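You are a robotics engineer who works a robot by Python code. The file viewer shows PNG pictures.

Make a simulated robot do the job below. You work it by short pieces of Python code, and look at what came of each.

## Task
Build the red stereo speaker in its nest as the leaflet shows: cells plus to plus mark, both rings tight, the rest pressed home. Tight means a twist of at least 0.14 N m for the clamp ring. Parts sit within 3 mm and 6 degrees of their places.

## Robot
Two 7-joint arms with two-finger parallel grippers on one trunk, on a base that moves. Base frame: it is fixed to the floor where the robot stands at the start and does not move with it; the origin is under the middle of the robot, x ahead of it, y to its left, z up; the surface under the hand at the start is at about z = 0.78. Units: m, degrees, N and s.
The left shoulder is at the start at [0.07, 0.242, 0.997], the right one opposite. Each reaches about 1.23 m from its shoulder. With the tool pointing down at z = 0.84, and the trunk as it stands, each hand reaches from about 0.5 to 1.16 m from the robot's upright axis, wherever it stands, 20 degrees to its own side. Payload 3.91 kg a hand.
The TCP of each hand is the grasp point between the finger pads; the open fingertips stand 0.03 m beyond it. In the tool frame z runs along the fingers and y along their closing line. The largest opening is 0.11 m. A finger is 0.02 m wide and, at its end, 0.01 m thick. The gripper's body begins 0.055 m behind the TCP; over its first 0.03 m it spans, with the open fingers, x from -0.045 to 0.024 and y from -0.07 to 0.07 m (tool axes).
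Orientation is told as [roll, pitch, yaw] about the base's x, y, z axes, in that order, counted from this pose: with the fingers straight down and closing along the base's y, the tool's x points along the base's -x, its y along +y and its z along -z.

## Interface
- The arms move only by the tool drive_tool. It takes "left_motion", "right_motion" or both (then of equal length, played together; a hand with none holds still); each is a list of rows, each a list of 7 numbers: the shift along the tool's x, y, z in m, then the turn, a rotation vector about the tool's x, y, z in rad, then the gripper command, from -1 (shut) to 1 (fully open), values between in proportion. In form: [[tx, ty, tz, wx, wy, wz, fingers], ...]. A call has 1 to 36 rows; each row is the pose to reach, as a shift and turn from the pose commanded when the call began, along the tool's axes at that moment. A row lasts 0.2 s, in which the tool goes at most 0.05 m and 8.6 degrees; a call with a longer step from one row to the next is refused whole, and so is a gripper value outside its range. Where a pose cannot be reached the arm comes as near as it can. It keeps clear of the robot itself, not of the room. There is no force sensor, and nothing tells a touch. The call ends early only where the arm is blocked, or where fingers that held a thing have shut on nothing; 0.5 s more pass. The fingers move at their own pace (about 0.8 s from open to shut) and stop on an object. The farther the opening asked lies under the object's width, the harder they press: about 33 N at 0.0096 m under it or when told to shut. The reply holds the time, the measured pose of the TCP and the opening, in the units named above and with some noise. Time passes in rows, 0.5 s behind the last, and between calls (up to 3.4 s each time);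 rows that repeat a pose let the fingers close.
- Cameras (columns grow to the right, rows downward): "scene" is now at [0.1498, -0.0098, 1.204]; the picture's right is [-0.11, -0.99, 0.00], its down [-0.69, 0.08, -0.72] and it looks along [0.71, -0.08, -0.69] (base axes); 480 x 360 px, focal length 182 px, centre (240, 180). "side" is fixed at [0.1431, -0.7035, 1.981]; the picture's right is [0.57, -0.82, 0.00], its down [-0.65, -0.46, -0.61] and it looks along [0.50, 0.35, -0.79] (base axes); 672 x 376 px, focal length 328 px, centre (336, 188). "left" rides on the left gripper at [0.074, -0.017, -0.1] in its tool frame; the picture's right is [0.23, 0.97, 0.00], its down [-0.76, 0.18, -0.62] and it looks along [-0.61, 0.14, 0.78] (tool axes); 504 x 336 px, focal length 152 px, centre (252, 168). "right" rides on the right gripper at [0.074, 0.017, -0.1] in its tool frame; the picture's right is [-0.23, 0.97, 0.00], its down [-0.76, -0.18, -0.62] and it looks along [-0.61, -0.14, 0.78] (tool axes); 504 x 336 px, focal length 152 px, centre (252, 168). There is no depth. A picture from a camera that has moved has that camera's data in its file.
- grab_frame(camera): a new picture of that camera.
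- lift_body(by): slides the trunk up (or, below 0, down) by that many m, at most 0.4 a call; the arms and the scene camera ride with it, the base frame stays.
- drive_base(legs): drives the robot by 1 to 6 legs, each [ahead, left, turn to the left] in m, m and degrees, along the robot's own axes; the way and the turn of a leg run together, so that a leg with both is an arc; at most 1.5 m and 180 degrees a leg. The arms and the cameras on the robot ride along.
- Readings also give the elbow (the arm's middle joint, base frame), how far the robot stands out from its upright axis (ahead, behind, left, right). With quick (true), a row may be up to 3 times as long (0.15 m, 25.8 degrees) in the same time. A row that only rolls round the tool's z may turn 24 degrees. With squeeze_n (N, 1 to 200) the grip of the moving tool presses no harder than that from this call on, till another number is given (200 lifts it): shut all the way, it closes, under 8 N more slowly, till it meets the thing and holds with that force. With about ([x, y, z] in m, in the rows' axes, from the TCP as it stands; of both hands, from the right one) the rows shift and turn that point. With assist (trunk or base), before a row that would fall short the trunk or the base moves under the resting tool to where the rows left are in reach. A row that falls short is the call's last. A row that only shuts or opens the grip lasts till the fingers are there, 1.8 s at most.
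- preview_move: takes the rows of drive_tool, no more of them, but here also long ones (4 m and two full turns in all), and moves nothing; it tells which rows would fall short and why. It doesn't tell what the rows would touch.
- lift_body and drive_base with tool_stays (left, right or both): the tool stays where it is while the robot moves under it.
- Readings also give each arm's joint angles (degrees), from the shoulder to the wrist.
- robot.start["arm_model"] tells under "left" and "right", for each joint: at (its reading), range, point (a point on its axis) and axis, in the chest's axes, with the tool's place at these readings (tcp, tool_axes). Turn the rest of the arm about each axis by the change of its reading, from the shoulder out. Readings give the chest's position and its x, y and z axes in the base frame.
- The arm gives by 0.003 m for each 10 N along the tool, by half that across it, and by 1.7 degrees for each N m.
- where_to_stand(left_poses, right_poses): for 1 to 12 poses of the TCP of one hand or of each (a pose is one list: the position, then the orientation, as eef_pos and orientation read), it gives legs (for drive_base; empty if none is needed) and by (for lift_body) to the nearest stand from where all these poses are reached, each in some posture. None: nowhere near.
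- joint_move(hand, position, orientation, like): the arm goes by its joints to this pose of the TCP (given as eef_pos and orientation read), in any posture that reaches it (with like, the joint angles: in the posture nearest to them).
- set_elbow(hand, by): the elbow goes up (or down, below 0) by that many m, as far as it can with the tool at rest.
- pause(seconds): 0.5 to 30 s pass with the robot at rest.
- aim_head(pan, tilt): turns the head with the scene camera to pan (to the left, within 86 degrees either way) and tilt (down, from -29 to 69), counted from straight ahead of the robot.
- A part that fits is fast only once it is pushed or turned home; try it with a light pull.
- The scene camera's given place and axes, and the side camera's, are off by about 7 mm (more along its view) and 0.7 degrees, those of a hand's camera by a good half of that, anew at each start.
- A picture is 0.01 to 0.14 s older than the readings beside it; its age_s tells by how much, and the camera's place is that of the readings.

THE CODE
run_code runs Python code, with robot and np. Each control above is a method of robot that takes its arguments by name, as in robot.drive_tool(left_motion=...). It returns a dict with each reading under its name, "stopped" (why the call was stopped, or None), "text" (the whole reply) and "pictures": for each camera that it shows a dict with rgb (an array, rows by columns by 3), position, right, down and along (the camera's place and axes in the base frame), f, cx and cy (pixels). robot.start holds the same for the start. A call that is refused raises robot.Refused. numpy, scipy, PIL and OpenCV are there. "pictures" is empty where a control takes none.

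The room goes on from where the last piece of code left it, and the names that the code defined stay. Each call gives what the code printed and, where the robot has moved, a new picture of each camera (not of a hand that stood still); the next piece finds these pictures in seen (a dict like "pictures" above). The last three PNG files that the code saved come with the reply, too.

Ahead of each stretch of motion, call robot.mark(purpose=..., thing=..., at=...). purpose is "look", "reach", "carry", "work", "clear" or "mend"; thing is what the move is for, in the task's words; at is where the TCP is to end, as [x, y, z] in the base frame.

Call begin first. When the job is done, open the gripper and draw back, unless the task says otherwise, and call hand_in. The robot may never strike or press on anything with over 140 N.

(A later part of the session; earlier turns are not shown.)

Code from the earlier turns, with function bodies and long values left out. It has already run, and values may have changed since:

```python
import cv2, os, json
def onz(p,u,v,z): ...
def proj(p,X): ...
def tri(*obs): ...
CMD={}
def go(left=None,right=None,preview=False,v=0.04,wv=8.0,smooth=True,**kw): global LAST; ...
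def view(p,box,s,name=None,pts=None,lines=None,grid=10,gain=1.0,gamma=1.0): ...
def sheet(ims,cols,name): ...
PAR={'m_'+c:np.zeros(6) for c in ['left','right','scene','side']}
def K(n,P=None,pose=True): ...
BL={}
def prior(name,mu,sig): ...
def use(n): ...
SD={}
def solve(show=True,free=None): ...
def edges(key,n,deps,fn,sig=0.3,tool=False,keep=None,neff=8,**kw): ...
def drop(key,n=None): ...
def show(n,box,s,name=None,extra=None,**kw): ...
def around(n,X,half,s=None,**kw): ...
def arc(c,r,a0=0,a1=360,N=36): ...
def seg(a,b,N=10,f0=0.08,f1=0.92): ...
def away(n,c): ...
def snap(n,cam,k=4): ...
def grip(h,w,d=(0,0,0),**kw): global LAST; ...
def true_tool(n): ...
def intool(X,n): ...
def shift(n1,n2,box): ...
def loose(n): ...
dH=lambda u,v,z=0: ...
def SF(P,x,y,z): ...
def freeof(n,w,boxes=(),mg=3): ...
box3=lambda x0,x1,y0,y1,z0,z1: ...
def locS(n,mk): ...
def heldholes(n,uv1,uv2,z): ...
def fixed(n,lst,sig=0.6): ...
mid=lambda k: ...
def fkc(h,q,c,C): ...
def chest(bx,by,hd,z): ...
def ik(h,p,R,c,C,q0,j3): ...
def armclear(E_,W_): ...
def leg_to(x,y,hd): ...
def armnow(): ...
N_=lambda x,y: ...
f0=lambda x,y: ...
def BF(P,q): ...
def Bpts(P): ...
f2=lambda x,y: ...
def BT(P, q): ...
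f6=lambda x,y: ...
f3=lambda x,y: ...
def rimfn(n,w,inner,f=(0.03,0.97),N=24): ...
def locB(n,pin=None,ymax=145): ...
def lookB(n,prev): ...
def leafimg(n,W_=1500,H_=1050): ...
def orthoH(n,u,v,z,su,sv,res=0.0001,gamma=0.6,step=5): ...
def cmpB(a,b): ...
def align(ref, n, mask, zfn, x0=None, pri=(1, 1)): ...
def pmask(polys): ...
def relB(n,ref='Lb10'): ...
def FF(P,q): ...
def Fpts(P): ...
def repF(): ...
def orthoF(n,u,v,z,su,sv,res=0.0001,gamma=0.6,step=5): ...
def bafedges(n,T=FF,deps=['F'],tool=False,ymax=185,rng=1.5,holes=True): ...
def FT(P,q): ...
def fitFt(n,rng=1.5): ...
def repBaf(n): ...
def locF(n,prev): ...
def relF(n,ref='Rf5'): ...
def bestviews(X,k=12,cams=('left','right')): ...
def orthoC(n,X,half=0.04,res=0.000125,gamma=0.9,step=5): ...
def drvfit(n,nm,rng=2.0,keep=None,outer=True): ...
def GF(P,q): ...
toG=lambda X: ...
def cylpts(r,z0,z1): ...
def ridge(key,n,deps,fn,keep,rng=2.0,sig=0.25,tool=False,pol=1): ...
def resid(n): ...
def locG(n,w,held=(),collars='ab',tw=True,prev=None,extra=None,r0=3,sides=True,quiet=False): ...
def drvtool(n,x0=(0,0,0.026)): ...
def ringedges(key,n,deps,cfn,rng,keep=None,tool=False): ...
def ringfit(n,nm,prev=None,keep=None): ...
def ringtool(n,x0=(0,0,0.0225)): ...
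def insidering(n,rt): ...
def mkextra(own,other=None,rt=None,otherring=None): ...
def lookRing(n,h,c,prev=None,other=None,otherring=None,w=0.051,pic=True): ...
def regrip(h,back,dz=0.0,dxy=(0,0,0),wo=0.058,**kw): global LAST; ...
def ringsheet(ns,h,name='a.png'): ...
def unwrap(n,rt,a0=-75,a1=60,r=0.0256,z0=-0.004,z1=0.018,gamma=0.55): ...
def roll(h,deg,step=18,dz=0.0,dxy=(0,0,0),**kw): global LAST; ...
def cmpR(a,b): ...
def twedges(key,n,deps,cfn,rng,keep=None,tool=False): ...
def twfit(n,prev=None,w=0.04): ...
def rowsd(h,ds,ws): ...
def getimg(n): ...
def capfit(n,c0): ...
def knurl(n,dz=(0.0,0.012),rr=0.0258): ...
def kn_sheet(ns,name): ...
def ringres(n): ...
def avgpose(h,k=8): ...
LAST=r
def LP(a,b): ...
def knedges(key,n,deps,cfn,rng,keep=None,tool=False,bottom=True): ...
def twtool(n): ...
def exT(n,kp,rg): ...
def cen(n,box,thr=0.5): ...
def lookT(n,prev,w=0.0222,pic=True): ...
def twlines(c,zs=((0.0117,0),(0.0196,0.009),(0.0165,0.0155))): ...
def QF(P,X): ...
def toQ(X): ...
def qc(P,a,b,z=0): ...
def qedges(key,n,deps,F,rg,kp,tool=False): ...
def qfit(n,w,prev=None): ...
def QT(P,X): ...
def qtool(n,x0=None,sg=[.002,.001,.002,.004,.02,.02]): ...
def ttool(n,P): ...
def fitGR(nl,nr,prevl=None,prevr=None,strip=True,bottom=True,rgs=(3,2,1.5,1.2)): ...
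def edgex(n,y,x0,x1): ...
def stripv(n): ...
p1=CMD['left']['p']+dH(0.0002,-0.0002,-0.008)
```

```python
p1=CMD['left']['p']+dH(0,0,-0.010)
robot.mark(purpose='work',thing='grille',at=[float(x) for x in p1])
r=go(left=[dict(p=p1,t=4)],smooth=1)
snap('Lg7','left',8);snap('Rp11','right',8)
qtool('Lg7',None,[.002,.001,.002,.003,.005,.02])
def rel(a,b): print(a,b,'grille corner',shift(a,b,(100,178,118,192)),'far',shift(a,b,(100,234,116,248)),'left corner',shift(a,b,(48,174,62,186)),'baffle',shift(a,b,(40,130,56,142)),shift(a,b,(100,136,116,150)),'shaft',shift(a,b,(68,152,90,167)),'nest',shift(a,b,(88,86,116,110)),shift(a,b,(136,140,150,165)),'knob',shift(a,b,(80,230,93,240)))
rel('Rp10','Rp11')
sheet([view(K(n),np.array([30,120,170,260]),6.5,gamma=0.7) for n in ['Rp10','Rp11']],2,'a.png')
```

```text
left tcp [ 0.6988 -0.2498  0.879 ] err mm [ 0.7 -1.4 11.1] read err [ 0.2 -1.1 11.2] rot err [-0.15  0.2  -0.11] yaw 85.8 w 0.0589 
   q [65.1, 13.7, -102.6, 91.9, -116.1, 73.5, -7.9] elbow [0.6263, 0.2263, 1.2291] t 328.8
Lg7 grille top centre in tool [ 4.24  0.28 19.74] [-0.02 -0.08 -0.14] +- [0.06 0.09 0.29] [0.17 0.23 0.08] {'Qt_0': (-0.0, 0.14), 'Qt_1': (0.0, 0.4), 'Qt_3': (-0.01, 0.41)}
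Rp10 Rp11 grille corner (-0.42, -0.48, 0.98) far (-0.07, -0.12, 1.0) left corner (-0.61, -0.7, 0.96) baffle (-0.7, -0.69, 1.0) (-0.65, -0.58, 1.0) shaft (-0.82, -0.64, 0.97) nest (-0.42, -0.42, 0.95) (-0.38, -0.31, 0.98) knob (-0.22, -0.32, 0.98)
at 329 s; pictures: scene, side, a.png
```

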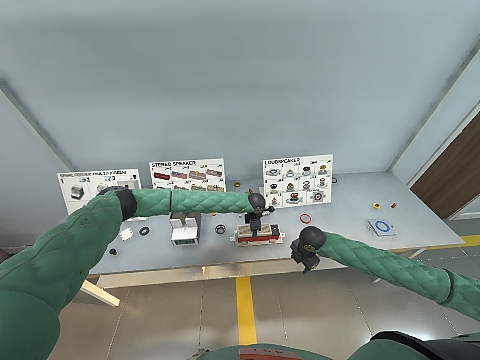

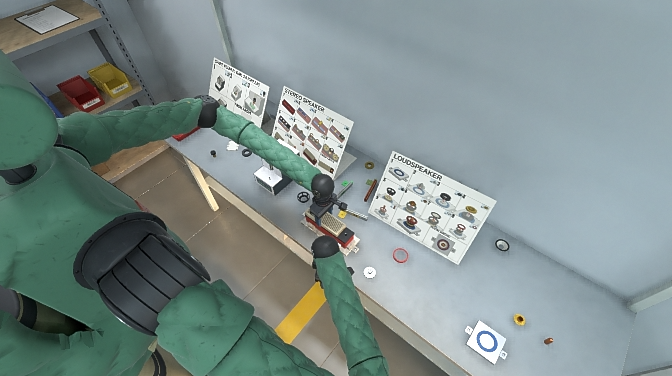

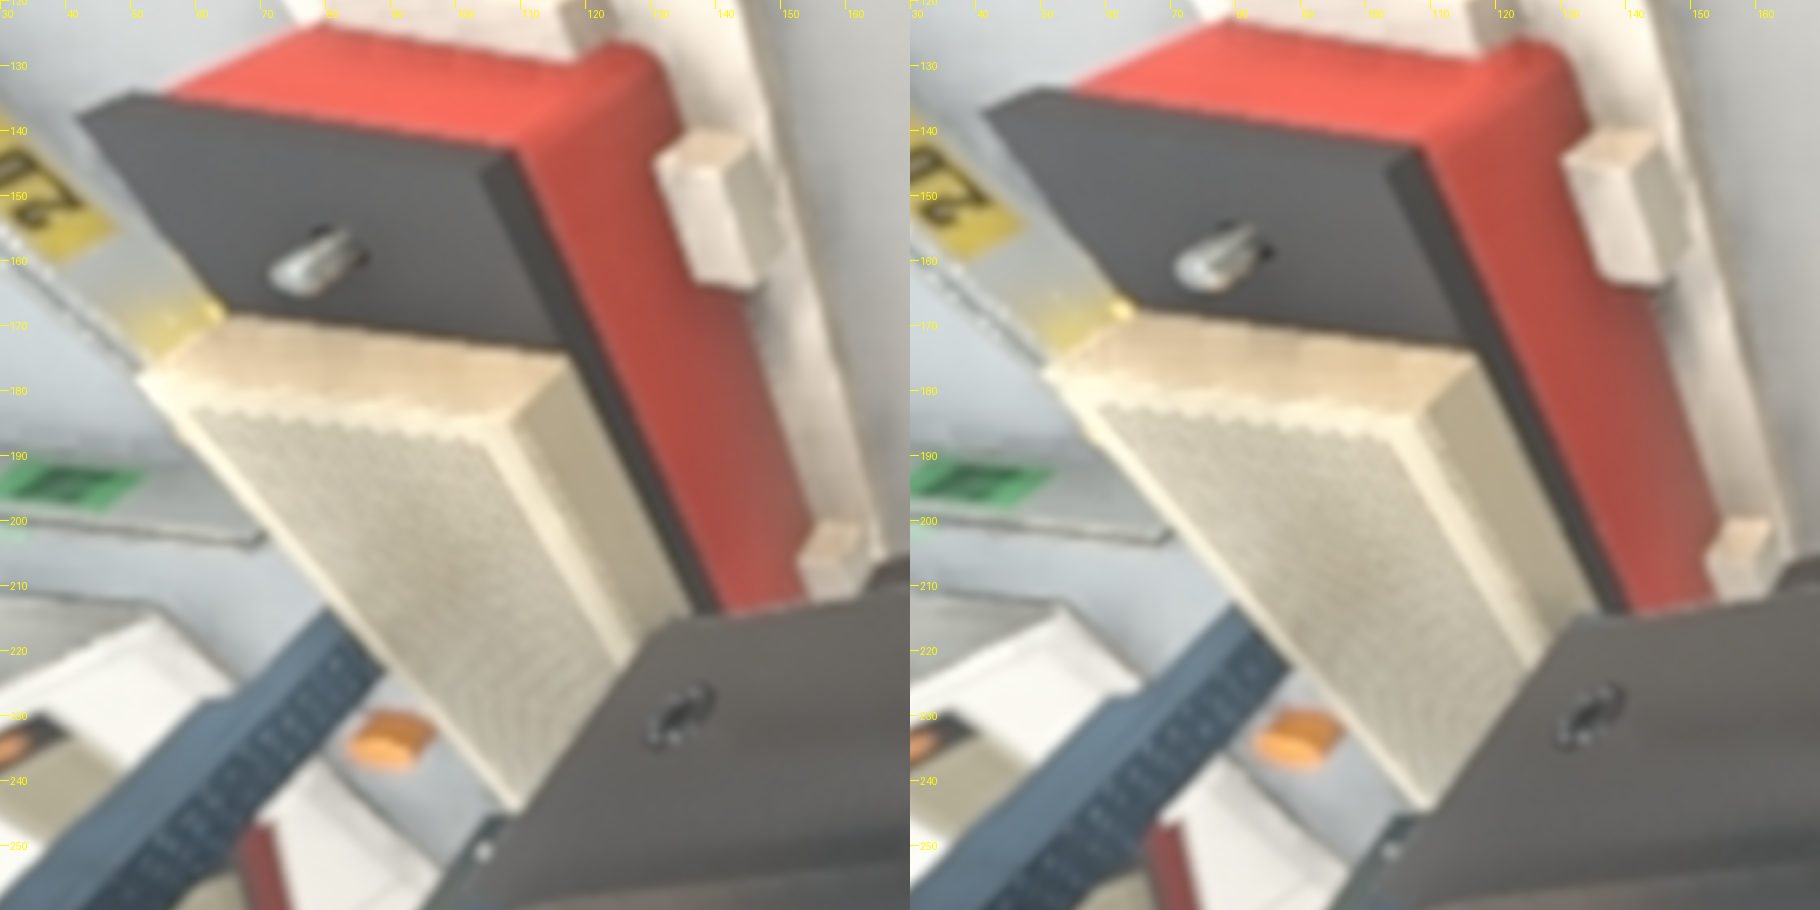

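```python
p1=CMD['left']['p']+dH(0,0,0.0155)
robot.mark(purpose='work',thing='grille',at=[float(x) for x in p1])
r=go(left=[dict(p=p1,t=3.5)],smooth=1)
snap('Lg8','left',8);snap('Rp12','right',8)
qtool('Lg8',None,[.002,.001,.002,.003,.005,.02])
rel('Rp10','Rp12')
sheet([view(K(n),np.array([30,120,170,260]),6.5,gamma=0.7) for n in ['Rp11','Rp12']],2,'a.png')
```

```text
left tcp [ 0.699  -0.2478  0.8816] err mm [ 0.9  0.6 -1.8] read err [ 0.8 -0.3 -3.7] rot err [-0.46  0.24 -0.09] yaw 85.8 w 0.0589 
   q [65.2, 14.1, -102.4, 92.8, -116.2, 73.4, -7.6] elbow [0.6294, 0.2267, 1.2321] t 330.1
Lg8 grille top centre in tool [ 4.25  0.29 19.63] [-0.03 -0.02 -0.16] +- [0.06 0.09 0.29] [0.17 0.23 0.08] {'Qt_0': (-0.0, 0.26), 'Qt_1': (0.01, 0.33), 'Qt_3': (-0.01, 0.38)}
Rp10 Rp12 grille corner (-0.54, 1.18, 0.98) far (-0.18, 0.26, 1.0) left corner (-0.19, 1.55, 0.93) baffle (-1.58, 1.22, 1.0) (-0.98, 1.15, 1.0) shaft (-1.09, 1.4, 0.98) nest (0.51, 0.05, 0.98) (0.38, 0.0, 0.99) knob (0.42, 0.04, 0.98)
at 330 s; pictures: scene, side, a.png
```

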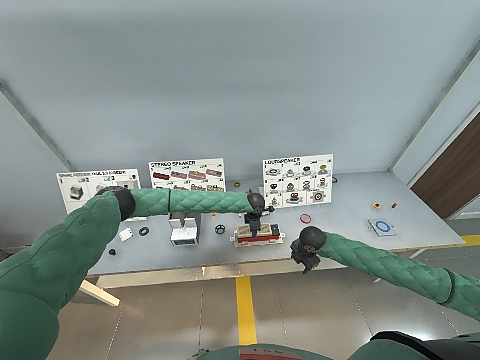

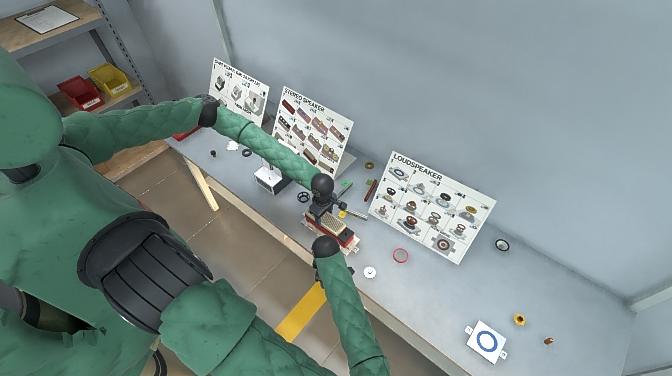

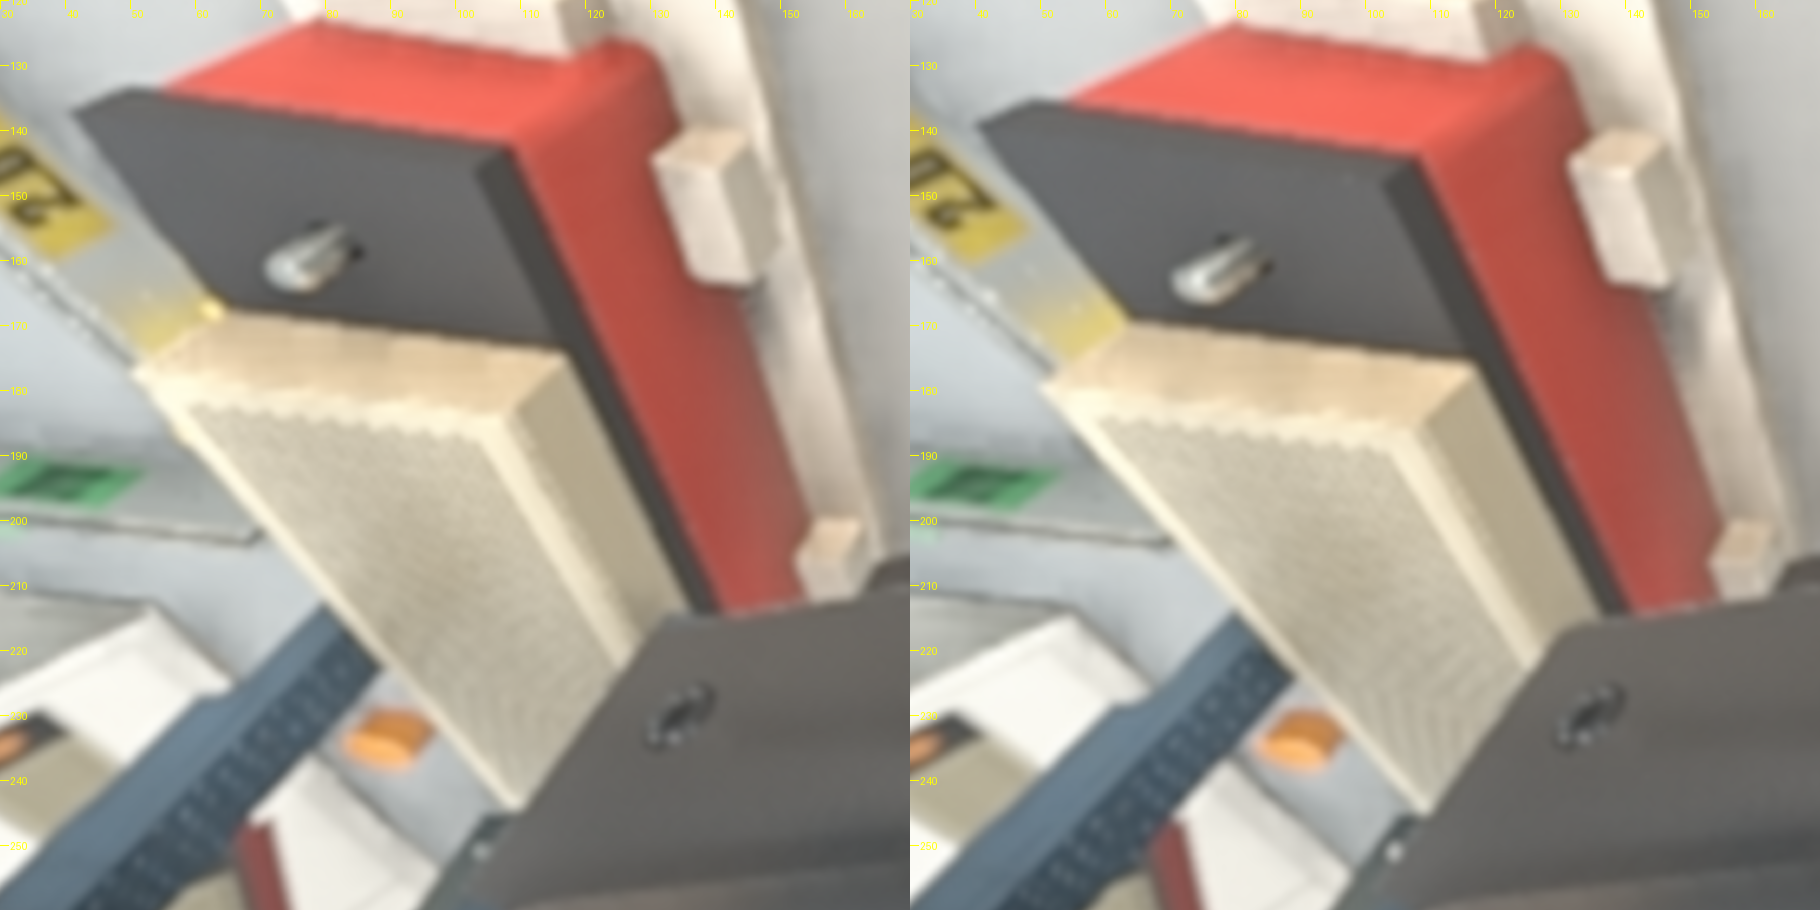

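```python
p1=CMD['left']['p']+dH(0,0,-0.0065)
robot.mark(purpose='work',thing='grille',at=[float(x) for x in p1])
r=go(left=[dict(p=p1,t=2)],smooth=0.5)
robot.mark(purpose='clear',thing='grille',at=[float(x) for x in CMD['left']['p']+[0,0,0.03]])
grip('left',0.072,d=(0,0,0.002))
pK=np.array([0.8832,-0.049,0.838])
WL=[dict(d=(0,0,0.028),t=1.4),dict(p=(0.74,-0.205,0.918)),dict(p=(0.80,-0.14,0.91),w=0.038,yaw=88),dict(p=(0.875,-0.056,0.875),yaw=90),dict(p=pK,v=0.025)]
X=go(left=WL,preview=True);print(np.round(X['left'][:,[0,1,2,3,6]],3))
```

```text
left tcp [ 0.6981 -0.2484  0.8795] err mm [ 0.1 -0.   2.6] read err [ 0.8 -2.4  2.5] rot err [-0.13  0.12 -0.08] yaw 85.8 w 0.0589 
   q [65.1, 13.8, -102.6, 92.4, -116.3, 73.6, -7.6] elbow [0.6295, 0.2257, 1.2301] t 330.9
left tcp [ 0.6986 -0.2471  0.879 ] err mm [0.5 1.2 0.1] read err [ 0.6 -0.1 -0.6] rot err [ 0.01  0.22 -0.08] yaw 85.8 w 0.072 
   q [65.1, 13.9, -102.6, 92.4, -116.3, 73.7, -7.6] elbow [0.6295, 0.2257, 1.2301] t 331.9
12 rows: every row is in reach
[[ 0.698 -0.248  0.884 85.8    0.072]
 [ 0.7   -0.246  0.897 85.8    0.072]
 [ 0.714 -0.232  0.91  85.8    0.072]
 [ 0.739 -0.206  0.915 86.035  0.068]
 [ 0.765 -0.178  0.915 86.714  0.058]
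 [ 0.791 -0.15   0.91  87.633  0.045]
 [ 0.816 -0.122  0.902 88.42   0.039]
 [ 0.841 -0.094  0.891 89.091  0.038]
 [ 0.863 -0.069  0.878 89.675  0.038]
 [ 0.877 -0.054  0.86  89.968  0.038]
 [ 0.882 -0.05   0.844 90.     0.038]
 [ 0.883 -0.049  0.838 90.     0.038]]
at 332 s; pictures: scene, left, side
```

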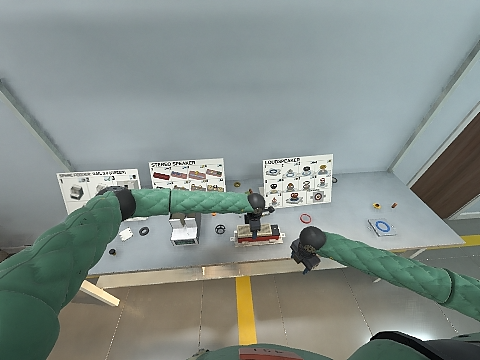

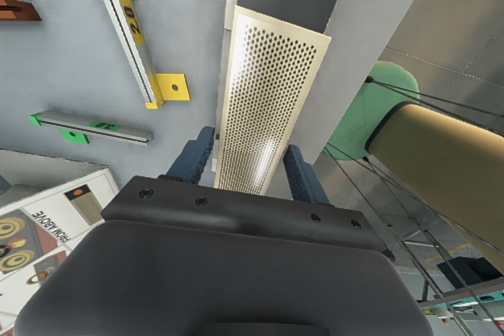

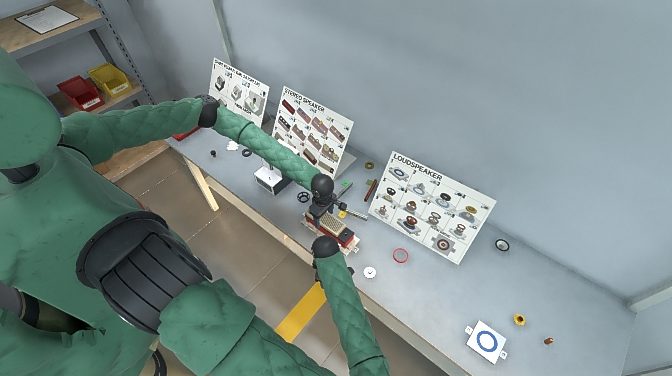

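```python
WL[0]=dict(d=(0,0,0.03),t=1.7)
robot.mark(purpose='reach',thing='knob',at=[float(x) for x in pK])
r=go(left=WL)
snap('Lk1','left',8);snap('Rp13','right',8)
use('Lk1');drop('kn_')
def knfit(ns,free=['knob'],w=0.038):
    for rg in (3,2,1.5,1.2):
        for n in ns: knedges('kn',n,['knob'],lambda P:P['knob'][:3],rg,keep=freeof(n,w,(),mg=1))
        solve(False,free=free)
    print(PAR['knob'],SD['knob'],[resid(n) for n in ns])
print([k for k,(d,f) in BL.items() if 'knob' in d])
for k in [k for k,(d,f) in BL.items() if 'knob' in d]: BL.pop(k)
prior('knob',[0.8832,-0.049,0.793,0.0115],[.003,.003,.001,.001])
knfit(['Lk1']);print('top in tool',np.round(intool(PAR['knob'],'Lk1')*1000,2))
around('Lk1',PAR['knob'][:3],30,14,name='a.png',gamma=0.8)
view(K('Rp13'),np.array([30,80,170,260]),6,'b.png',gamma=0.7);rel('Rp10','Rp13')
```

```text
left tcp [ 0.8841 -0.0476  0.8377] err mm [ 0.9  1.4 -0.3] read err [ 1.1 -0.6 -0.9] rot err [-0.07  0.02 -0.19] yaw 90.0 w 0.0388 
   q [65.4, 24.3, -99.3, 75.6, -108.9, 66.1, -31.4] elbow [0.6102, 0.3225, 1.2465] t 334.8
[]
[ 0.8826 -0.0492  0.7933  0.0119] [0.0001 0.0002 0.0005 0.0001] [{'kn_f': (0.14, 0.24), 'kn_n': (0.08, 0.52), 'kn_b': (-0.16, 0.78)}]
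top in tool [ 1.71  1.57 44.43]
Rp10 Rp13 grille corner (0.14, -0.02, 0.96) far (0.46, -0.11, 0.86) left corner (-0.04, -0.02, 0.97) baffle (-0.08, -0.26, 1.0) (-0.12, -0.24, 1.0) shaft (-0.17, -0.13, 0.98) nest (0.06, -0.08, 0.99) (-0.03, 0.04, 0.98) knob (0.34, -0.27, 0.64)
at 335 s; pictures: scene, left, side, a.png, b.png
```

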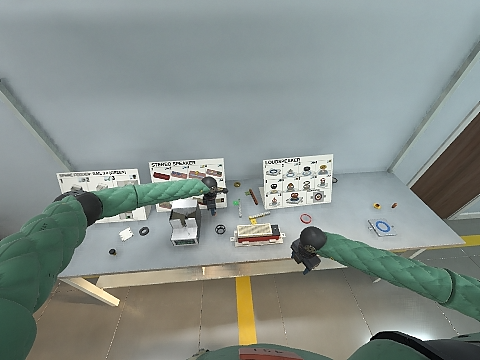

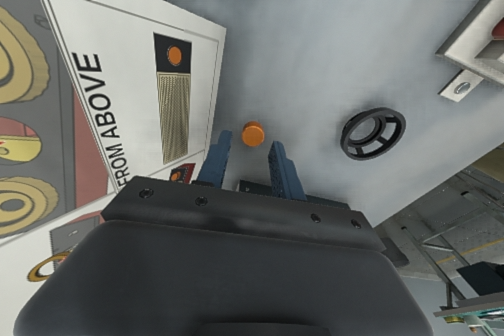

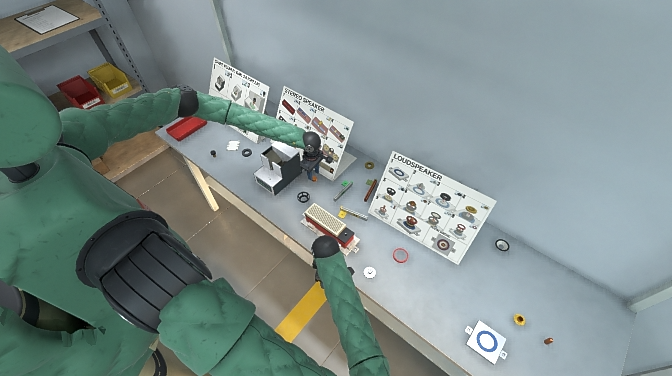

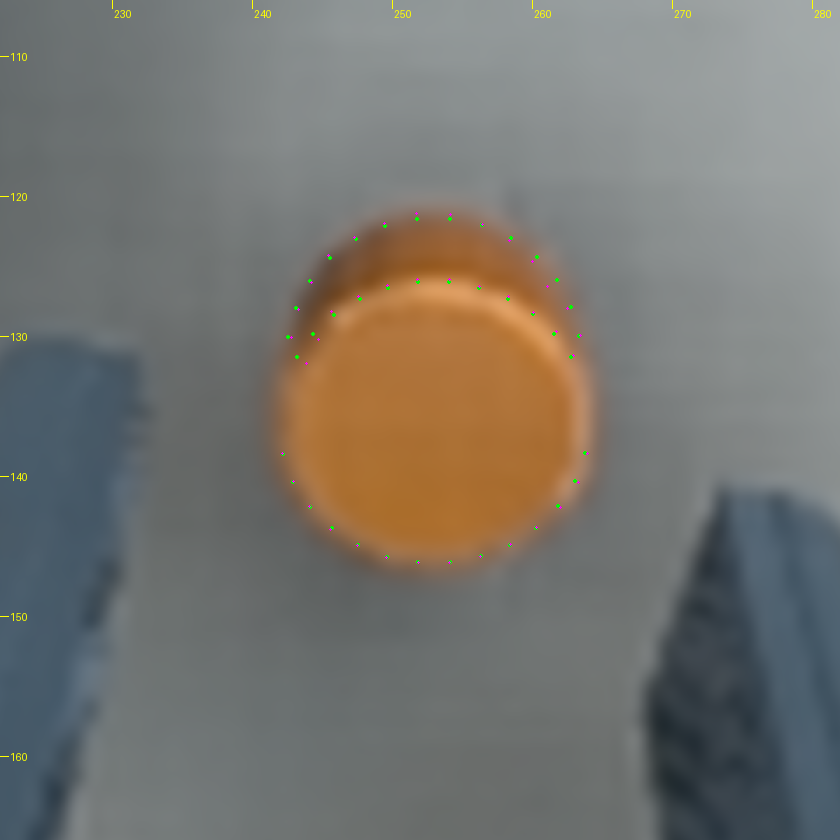

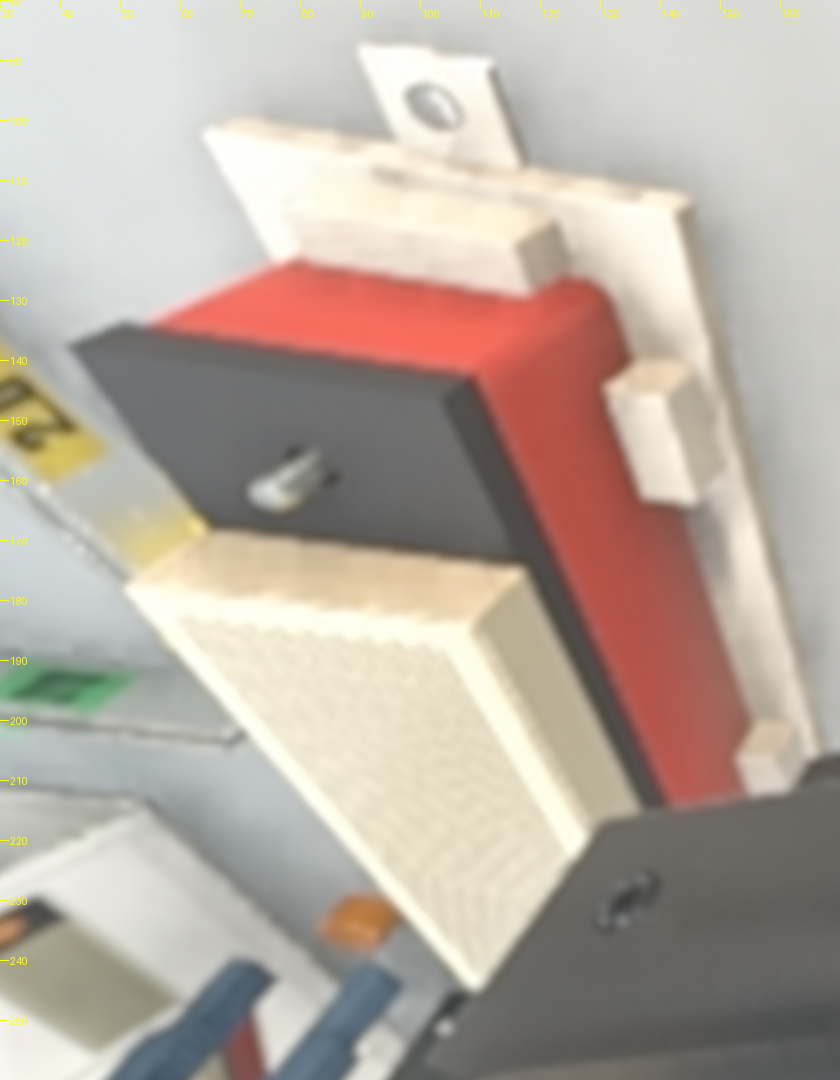

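```python
p1=CMD['left']['p']+CMD['left']['R']@np.array([0.0014,0.0015,0.0228])
robot.mark(purpose='reach',thing='knob',at=[float(x) for x in p1])
r=go(left=[dict(d=CMD['left']['R']@np.array([0.0014,0.0015,0.012]),t=1.3),dict(p=p1,t=1.6)],smooth=1)
snap('Lk2','left',8);loose('Lk2')
knfit(['Lk2'],free=['e_Lk2']);knfit(['Lk1','Lk2'],free=['e_Lk2','knob']);print(PAR['e_Lk2']*1000,'top in tool',np.round(intool(PAR['knob'],'Lk2')*1000,2))
around('Lk2',PAR['knob'][:3],30,14,name='a.png',gamma=0.8)
leafimg('Lk1').save('b.png')
```

```text
left tcp [ 0.8819 -0.0482  0.8145] err mm [ 0.1  2.1 -0.7] read err [-0.1 -0.4 -1.2] rot err [-0.02 -0.06 -0.28] yaw 90.0 w 0.0388 
   q [64.1, 23.3, -99.6, 73.7, -109.5, 64.8, -31.9] elbow [0.6071, 0.315, 1.2339] t 335.8
[ 0.8826 -0.0492  0.7933  0.0119] [0.0001 0.0002 0.0005 0.0001] [{'kn_f': (0.06, 0.53), 'kn_n': (-0.47, 0.94), 'kn_b': (-0.17, 1.39)}]
[ 0.8827 -0.0496  0.7943  0.0116] [0.0001 0.0002 0.0004 0.0001] [{'kn_f': (0.28, 0.29), 'kn_n': (0.46, 0.57), 'kn_b': (-0.23, 0.62)}, {'kn_f': (0.09, 0.49), 'kn_n': (-0.11, 1.08), 'kn_b': (-0.28, 1.05)}]
[-0.2751 -1.1599  0.8047 -0.2742  0.1653  0.3245] top in tool [ 0.25 -1.09 20.98]
at 336 s; pictures: scene, left, side, a.png, b.png
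```

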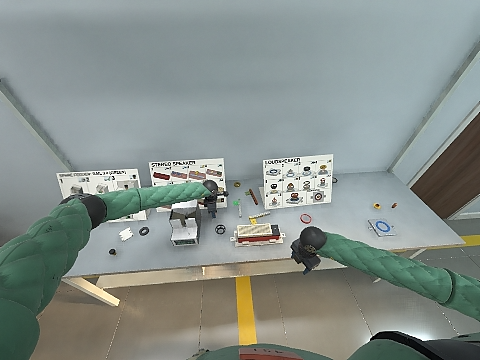

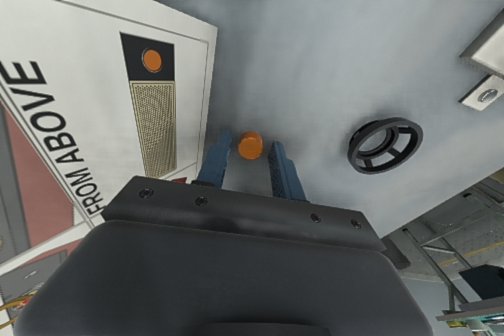

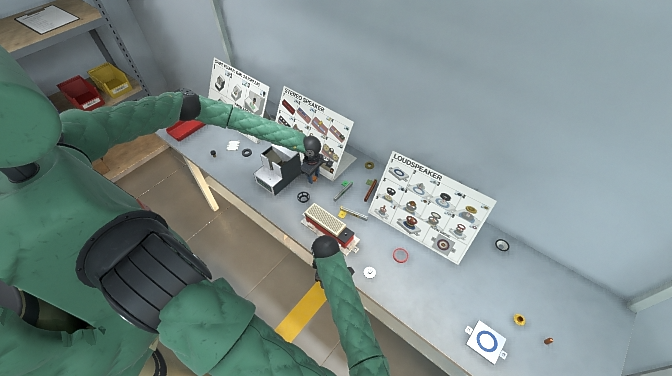

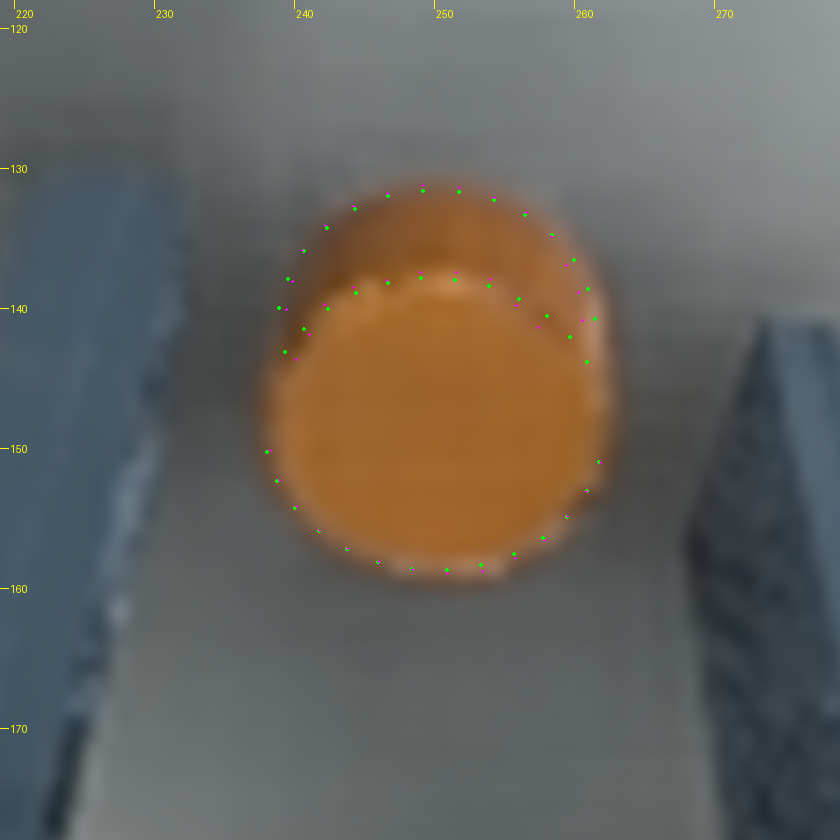

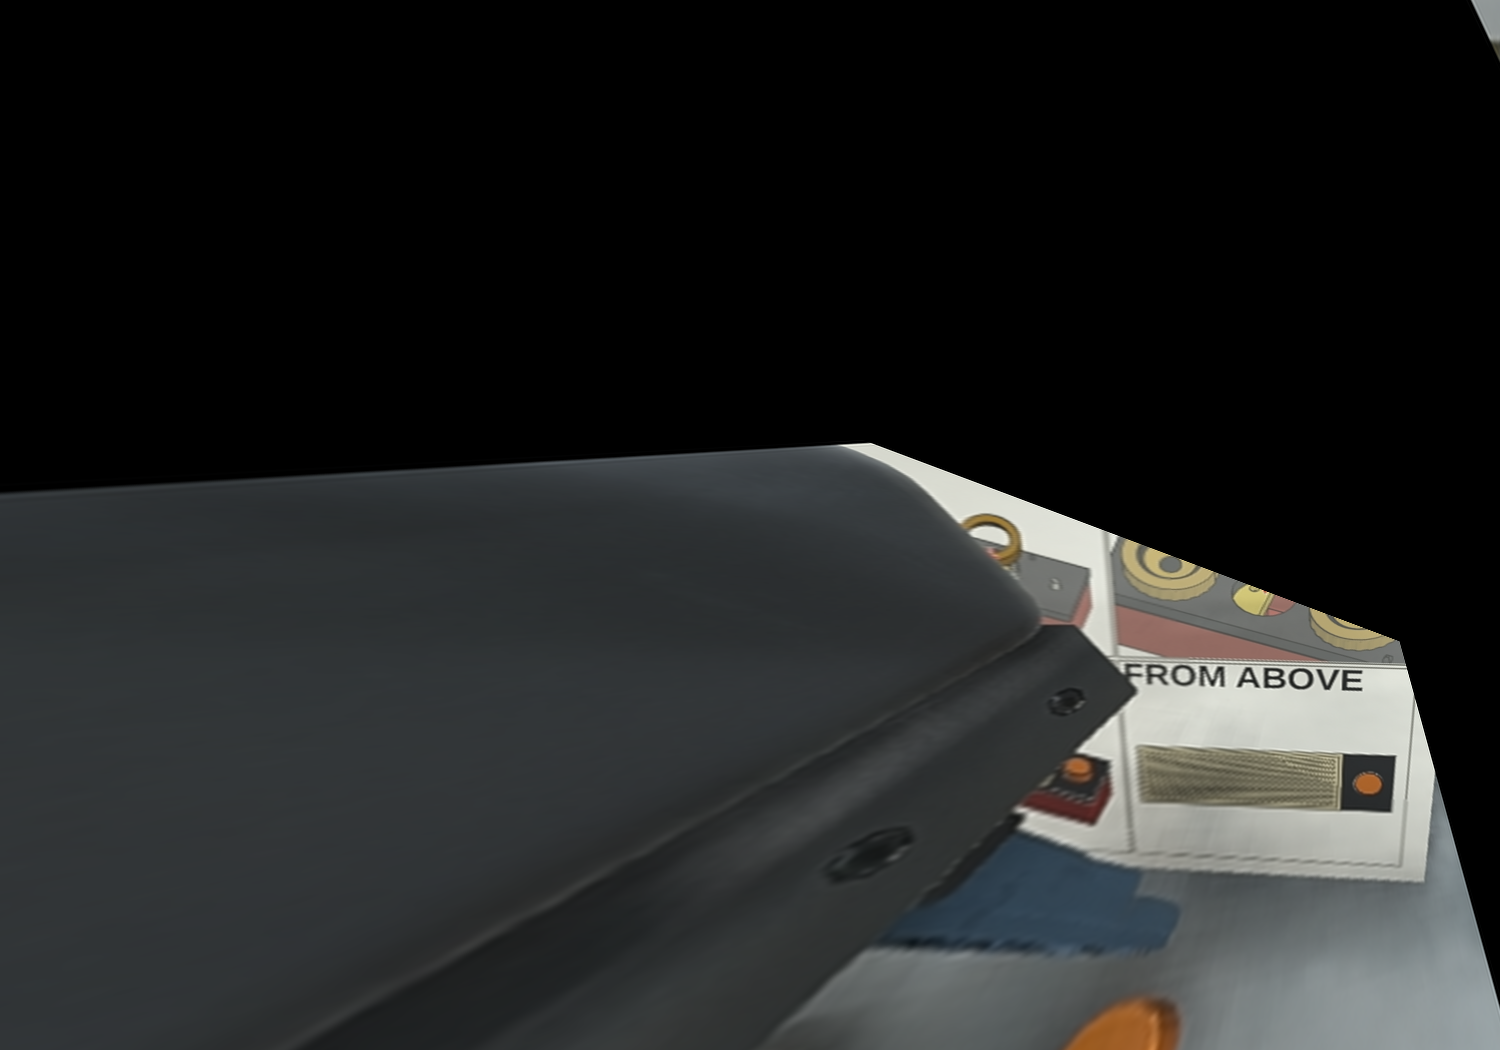

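```python
robot.mark(purpose='reach',thing='knob',at=[float(x) for x in CMD['left']['p']])
grip('left',0.0)
snap('Lk3','left',8)
assert 0.018<LAST['left_width']<0.027
pS=GF(PAR,(0.086,-0.0003,0.070))
WL=[dict(d=(0,0,0.02),t=1.3),dict(p=(0.86,-0.085,0.885)),dict(p=(0.76,-0.26,0.92),yaw=87.5),dict(p=pS+[0.004,0.006,0.008],yaw=86.1),dict(p=pS,t=1)]
robot.mark(purpose='carry',thing='knob',at=[float(x) for x in pS])
r=go(left=WL)
snap('Lk4','left',8);snap('Rp14','right',8)
view(K('Lk4'),np.array([200,85,310,175]),10,'a.png',gamma=0.7)
view(K('Rp14'),np.array([0,110,170,260]),6,'b.png',gamma=0.7)
```

```text
left tcp [ 0.8824 -0.049   0.8146] err mm [ 0.7  1.3 -0.5] read err [-0.   0.1 -1.2] rot err [ 0.07  0.11 -0.01] yaw 90.0 w 0.0225 
   q [64.1, 23.3, -99.6, 73.6, -109.5, 64.9, -31.7] elbow [0.6073, 0.3162, 1.2316] t 336.4
left tcp [ 0.6906 -0.3612  0.913 ] err mm [ 0.  -0.8 -0.6] read err [ 1.7 -1.6 -1.6] rot err [-0.16  0.05  0.24] yaw 86.1 w 0.0225 
   q [66.0, 3.1, -100.6, 85.4, -114.0, 77.0, -4.8] elbow [0.6385, 0.1246, 1.2342] t 339.6
at 340 s; pictures: scene, left, side, a.png, b.png
```

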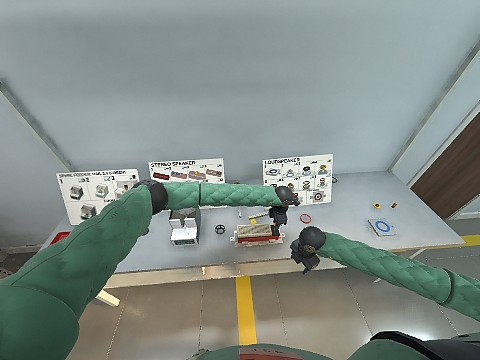

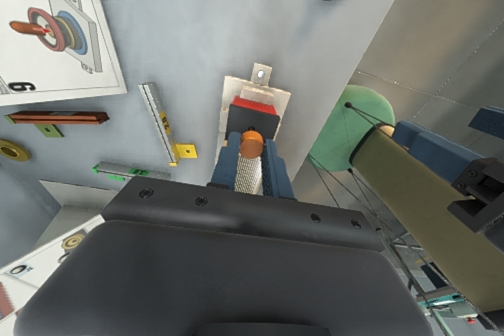

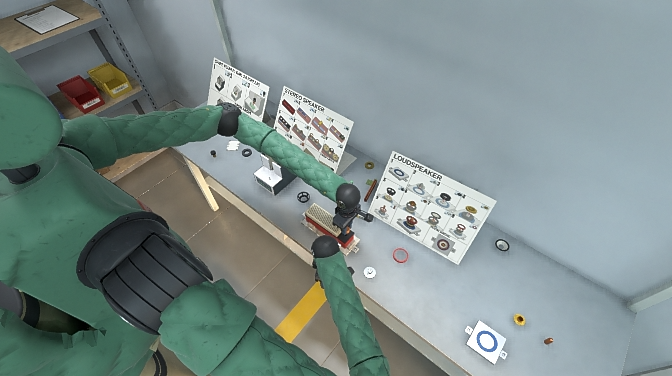

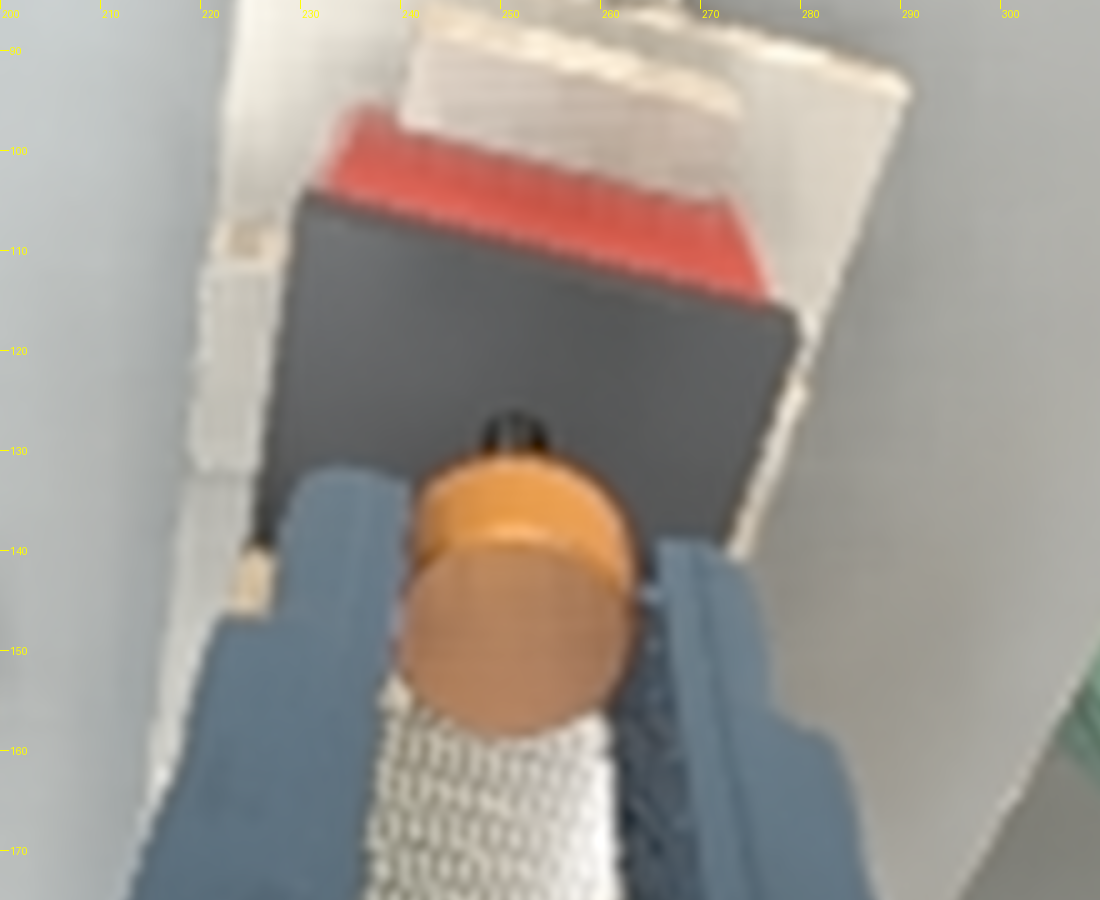

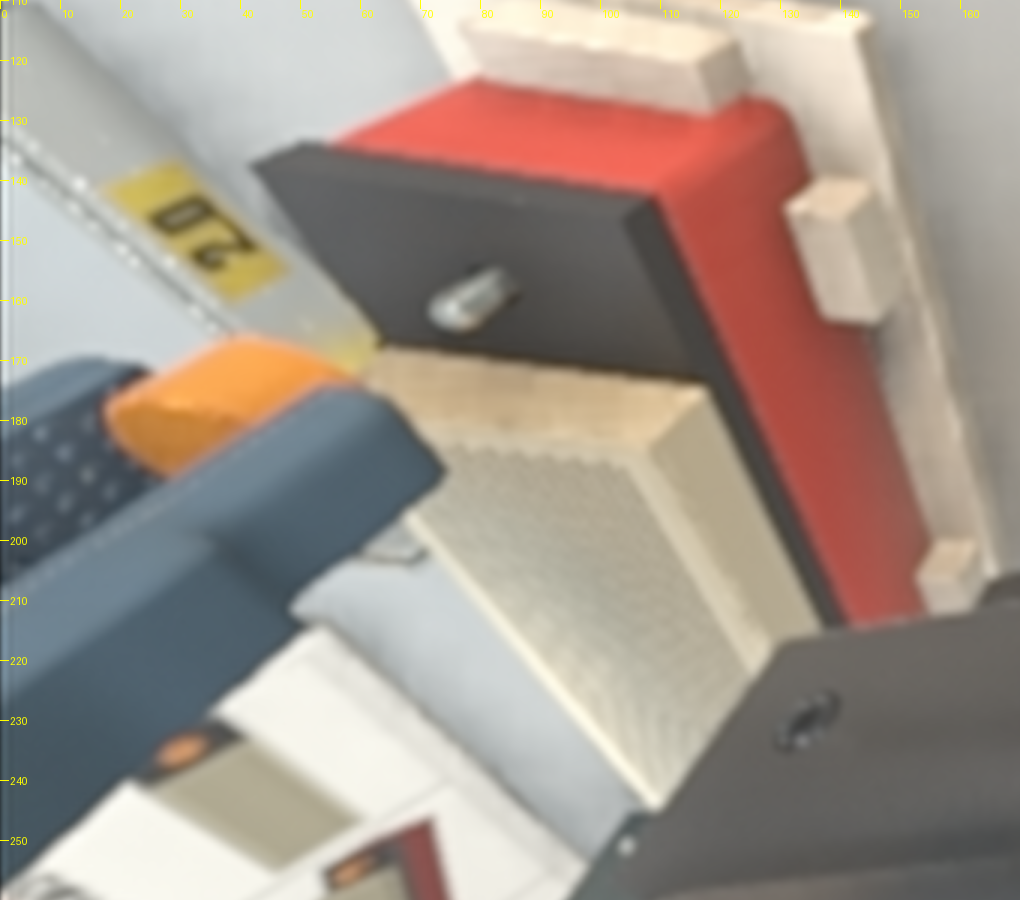

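```python
ob=[('Rr8',221.9,88.9),('Rr10',213.0,92.6),('Rr11',213.9,93.6),('Rr14',306.2,133.9),('Rr15',275.6,93.9),('Rr7',196.0,112.8),('Rr9',194.2,113.0)]
X,e=tri(*[(K(n),u,v) for n,u,v in ob]);print('shaft top',np.round(toG(X)*1000,2),np.round(e*1000,1))
PAR['S']=np.array([*toG(X),0.003]);prior('S',PAR['S'],[.0005,.0005,.0007,.0003])
PAR['Kt']=np.array([0.00025,0.0,0.0212]);prior('Kt',PAR['Kt'],[.0005,.0003,.0007]);PAR['Kd']=np.array([0.0118,0.0127]);prior('Kd',PAR['Kd'],[.0003,.0007])
PAR['Sh']=np.array([0.086,0.0,0.0043]);prior('Sh',PAR['Sh'],[.0007,.0003,.0003])
def silh(c,r,z0,z1,cam,s,N=6):
    d=(c-cam)[:2];L=np.linalg.norm(d);a=np.arctan2(d[1],d[0])+s*(np.pi/2+np.arcsin(r/L));p=c+r*np.array([np.cos(a),np.sin(a),0]);return seg(p+[0,0,z0],p+[0,0,z1],N,0,1)
def fitK(nl,nr,prevl=None,prevr=None,shaft=True,hole=True,free=['Kt','Kd','S','Sh']):
    loose(nl);loose(nr)
    for n_,p_ in((nl,prevl),(nr,prevr)):
        if p_: PAR['e_'+n_]=PAR['e_'+p_].copy()
    def KW(P,z=0):
        t,R=ttool(nl,P);return t+R@(P['Kt']+[0,0,z])
    kp=freeof(nr,0.0646,(),mg=3);A,B,T=0.1068,0.030,0.0092;L=(.3,.6,.1);O=(1,0,-1)
    def mk(knob):
        t,R=ttool(nl,PAR);M=np.zeros((672,1008),np.uint8);Ps=[np.array([[x,y,z] for x in(-.01,.01) for y in(.0112,.0222) for z in(0.03,-0.05)])]
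        if knob: Ps+=[cylpts(0.012,0.021,0.034),Ps[0]*[1,-1,1]]
        for P_ in Ps: cv2.fillConvexPoly(M,cv2.convexHull((proj(K(nr),P_@R.T+t)*2).astype(np.int32)),1)
        M=cv2.dilate(M,np.ones((9,9),np.uint8));return lambda m:kp(m)&(M[np.clip((m[:,1]*2).astype(int),0,671),np.clip((m[:,0]*2).astype(int),0,1007)]==0)
    kl=freeof(nl,0.0225,[cylpts(0.012,0.021,0.034)],mg=1);kl0=freeof(nl,0.0225,(),mg=0)
    for rg in (3,2,1.5,1.2):
        k1,k0=mk(True),mk(False);cr=lambda P:K(nr,P)['position']
        E=lambda k,f,keep=k1,deps=[],**kw:edges('J_'+k,nr,deps,f,rng=rg,keep=keep,**kw)
        E('be',lambda P:GF(P,seg((A,-B,-T),(A,B,-T),14)),wts=(1,0,0),minc=8)
        E('bs',lambda P:GF(P,seg((A,-B,-T),(0,-B,-T),20)),wts=(1,-.5,-.5),minc=8)
        E('ts',lambda P:GF(P,seg((A,-B,0),(0.0,-B,0),20)),wts=L,minc=3)
        E('tf',lambda P:GF(P,seg((A,B,0),(0.066,B,0),14)),wts=L,minc=8)
        E('tv',lambda P:GF(P,seg((A,B,0),(A,B,-T),3,.25,.75)),wts=L,minc=8)
        E('qe',lambda P:GF(P,seg((0.064,-B,0),(0.064,B,0),14)),wts=L,minc=12)
        if shaft:
            for s in(1,-1): edges('J_sh%d'%s,nr,['S'],lambda P,s=s:silh(GF(P,P['S'][:3]),P['S'][3],-0.002,-0.007,cr(P),s),rng=min(rg,1.5),keep=k1,wts=L,minc=6,neff=3)
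        D=['Kt','Kd','e_'+nl];a=away(nr,KW(PAR))
        E('kb',lambda P:arc(KW(P,P['Kd'][1]),P['Kd'][0],a+95,a+265,14),k0,D,wts=O,minc=12)
        for s in(1,-1): E('ks%d'%s,lambda P,s=s:silh(KW(P),P['Kd'][0],-0.002,-0.011,cr(P),s),k0,D,wts=O,minc=12,neff=4)
        for s in(1,-1): edges('J_s%d'%s,nl,[],lambda P,s=s:GF(P,seg((0.066,s*B,0),(A,s*B,0),16)),wts=L,rng=rg,keep=kl,minc=15,neff=5)
        edges('J_be',nl,[],lambda P:GF(P,seg((A,-B,-T),(A,B,-T),14)),wts=(1,0,0),rng=rg,keep=kl,minc=15)
        if hole: edges('J_h',nl,['Sh'],lambda P:GF(P,arc((*P['Sh'][:2],0),P['Sh'][2],-90,90,10)),wts=L,pol=-1,rng=min(rg,2),keep=kl,minc=6,neff=4)
        edges('J_kf',nl,['Kt','Kd'],lambda P:arc(P['Kt']+[0,0,0.0005],P['Kd'][0]-0.0003,120,240,12),wts=O,pol=-1,rng=min(rg,1.5),keep=kl0,tool=True,neff=5)
        edges('J_kb',nl,['Kt','Kd'],lambda P:arc(P['Kt']+[0,0,P['Kd'][1]],P['Kd'][0],-75,55,12),wts=O,pol=-1,rng=min(rg,1.5),keep=kl0,tool=True,neff=5)
        solve(False,free=['e_'+nl,'e_'+nr]+free)
    t,R=true_tool(nl);print(nl,'e',np.round(PAR['e_'+nl][:3]*1000,1),np.round(np.degrees(PAR['e_'+nl][3:]),2),nr,np.round(PAR['e_'+nr][:3]*1000,1),np.round(np.degrees(PAR['e_'+nr][3:]),2),'sd',np.round(SD['e_'+nl][:3]*1000,2),{k:np.round(PAR[k]*1000,2) for k in ['Kt','Kd','S','Sh']});print(resid(nr),resid(nl))
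    print('tcp G',np.round(toG(t)*1000,2),'true-cmd',np.round((toG(t)-toG(CMD['left']['p']))*1000,2),'tilt',np.round(np.degrees(R[:2,2]),2))
    kb=toG(KW(PAR,PAR['Kd'][1]));print('knob bottom G',np.round(kb*1000,2),'- shaft top',np.round((kb-PAR['S'][:3])*1000,2))
    sheet([show(nl,np.array([210,95,290,175]),10,gamma=0.7),show(nr,np.array([15,125,125,205]),10,gamma=0.7)],1,'a.png')
fitK('Lk4','Rp14',None,'Rp10')
```

```text
shaft top [86.41  0.15  9.27] [0.4 0.4 0.7 0.4 0.9 0.7 0.8]
Lk4 e [ 0.4 -1.1  0.3] [-0.03 -0.01 -0.07] Rp14 [-1.4 -1.6 -1.4] [-0.    0.06  0.01] sd [0.41 0.34 0.48] {'Kt': array([ 0.22,  0.1 , 21.57]), 'Kd': array([12.05, 13.59]), 'S': array([85.82, -0.31,  9.27,  2.85]), 'Sh': array([85.91, -0.1 ,  4.21])}
{'J_be': (0.16, 0.21), 'J_bs': (0.2, 0.16), 'J_ts': (-0.15, 0.52), 'J_tf': (0.27, 1.04), 'J_tv': (0.39, 0.16), 'J_qe': (0.24, 0.29), 'J_sh1': (0.04, 0.61), 'J_kb': (-0.24, 0.58), 'J_ks-1': (-0.16, 0.91), 'J_sh-1': (0.15, 0.4)} {'J_s1': (0.15, 0.19), 'J_s-1': (-0.14, 0.24), 'J_be': (-0.11, 0.12), 'J_h': (-0.06, 0.17), 'J_kf': (-0.07, 0.24), 'J_kb': (-0.21, 0.2)}
tcp G [87.87  0.38 69.74] true-cmd [ 1.87  0.68 -0.26] tilt [0.06 0.01]
knob bottom G [88.09  0.31 34.58] - shaft top [ 2.27  0.62 25.32]
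at 340 s; pictures: a.png
```

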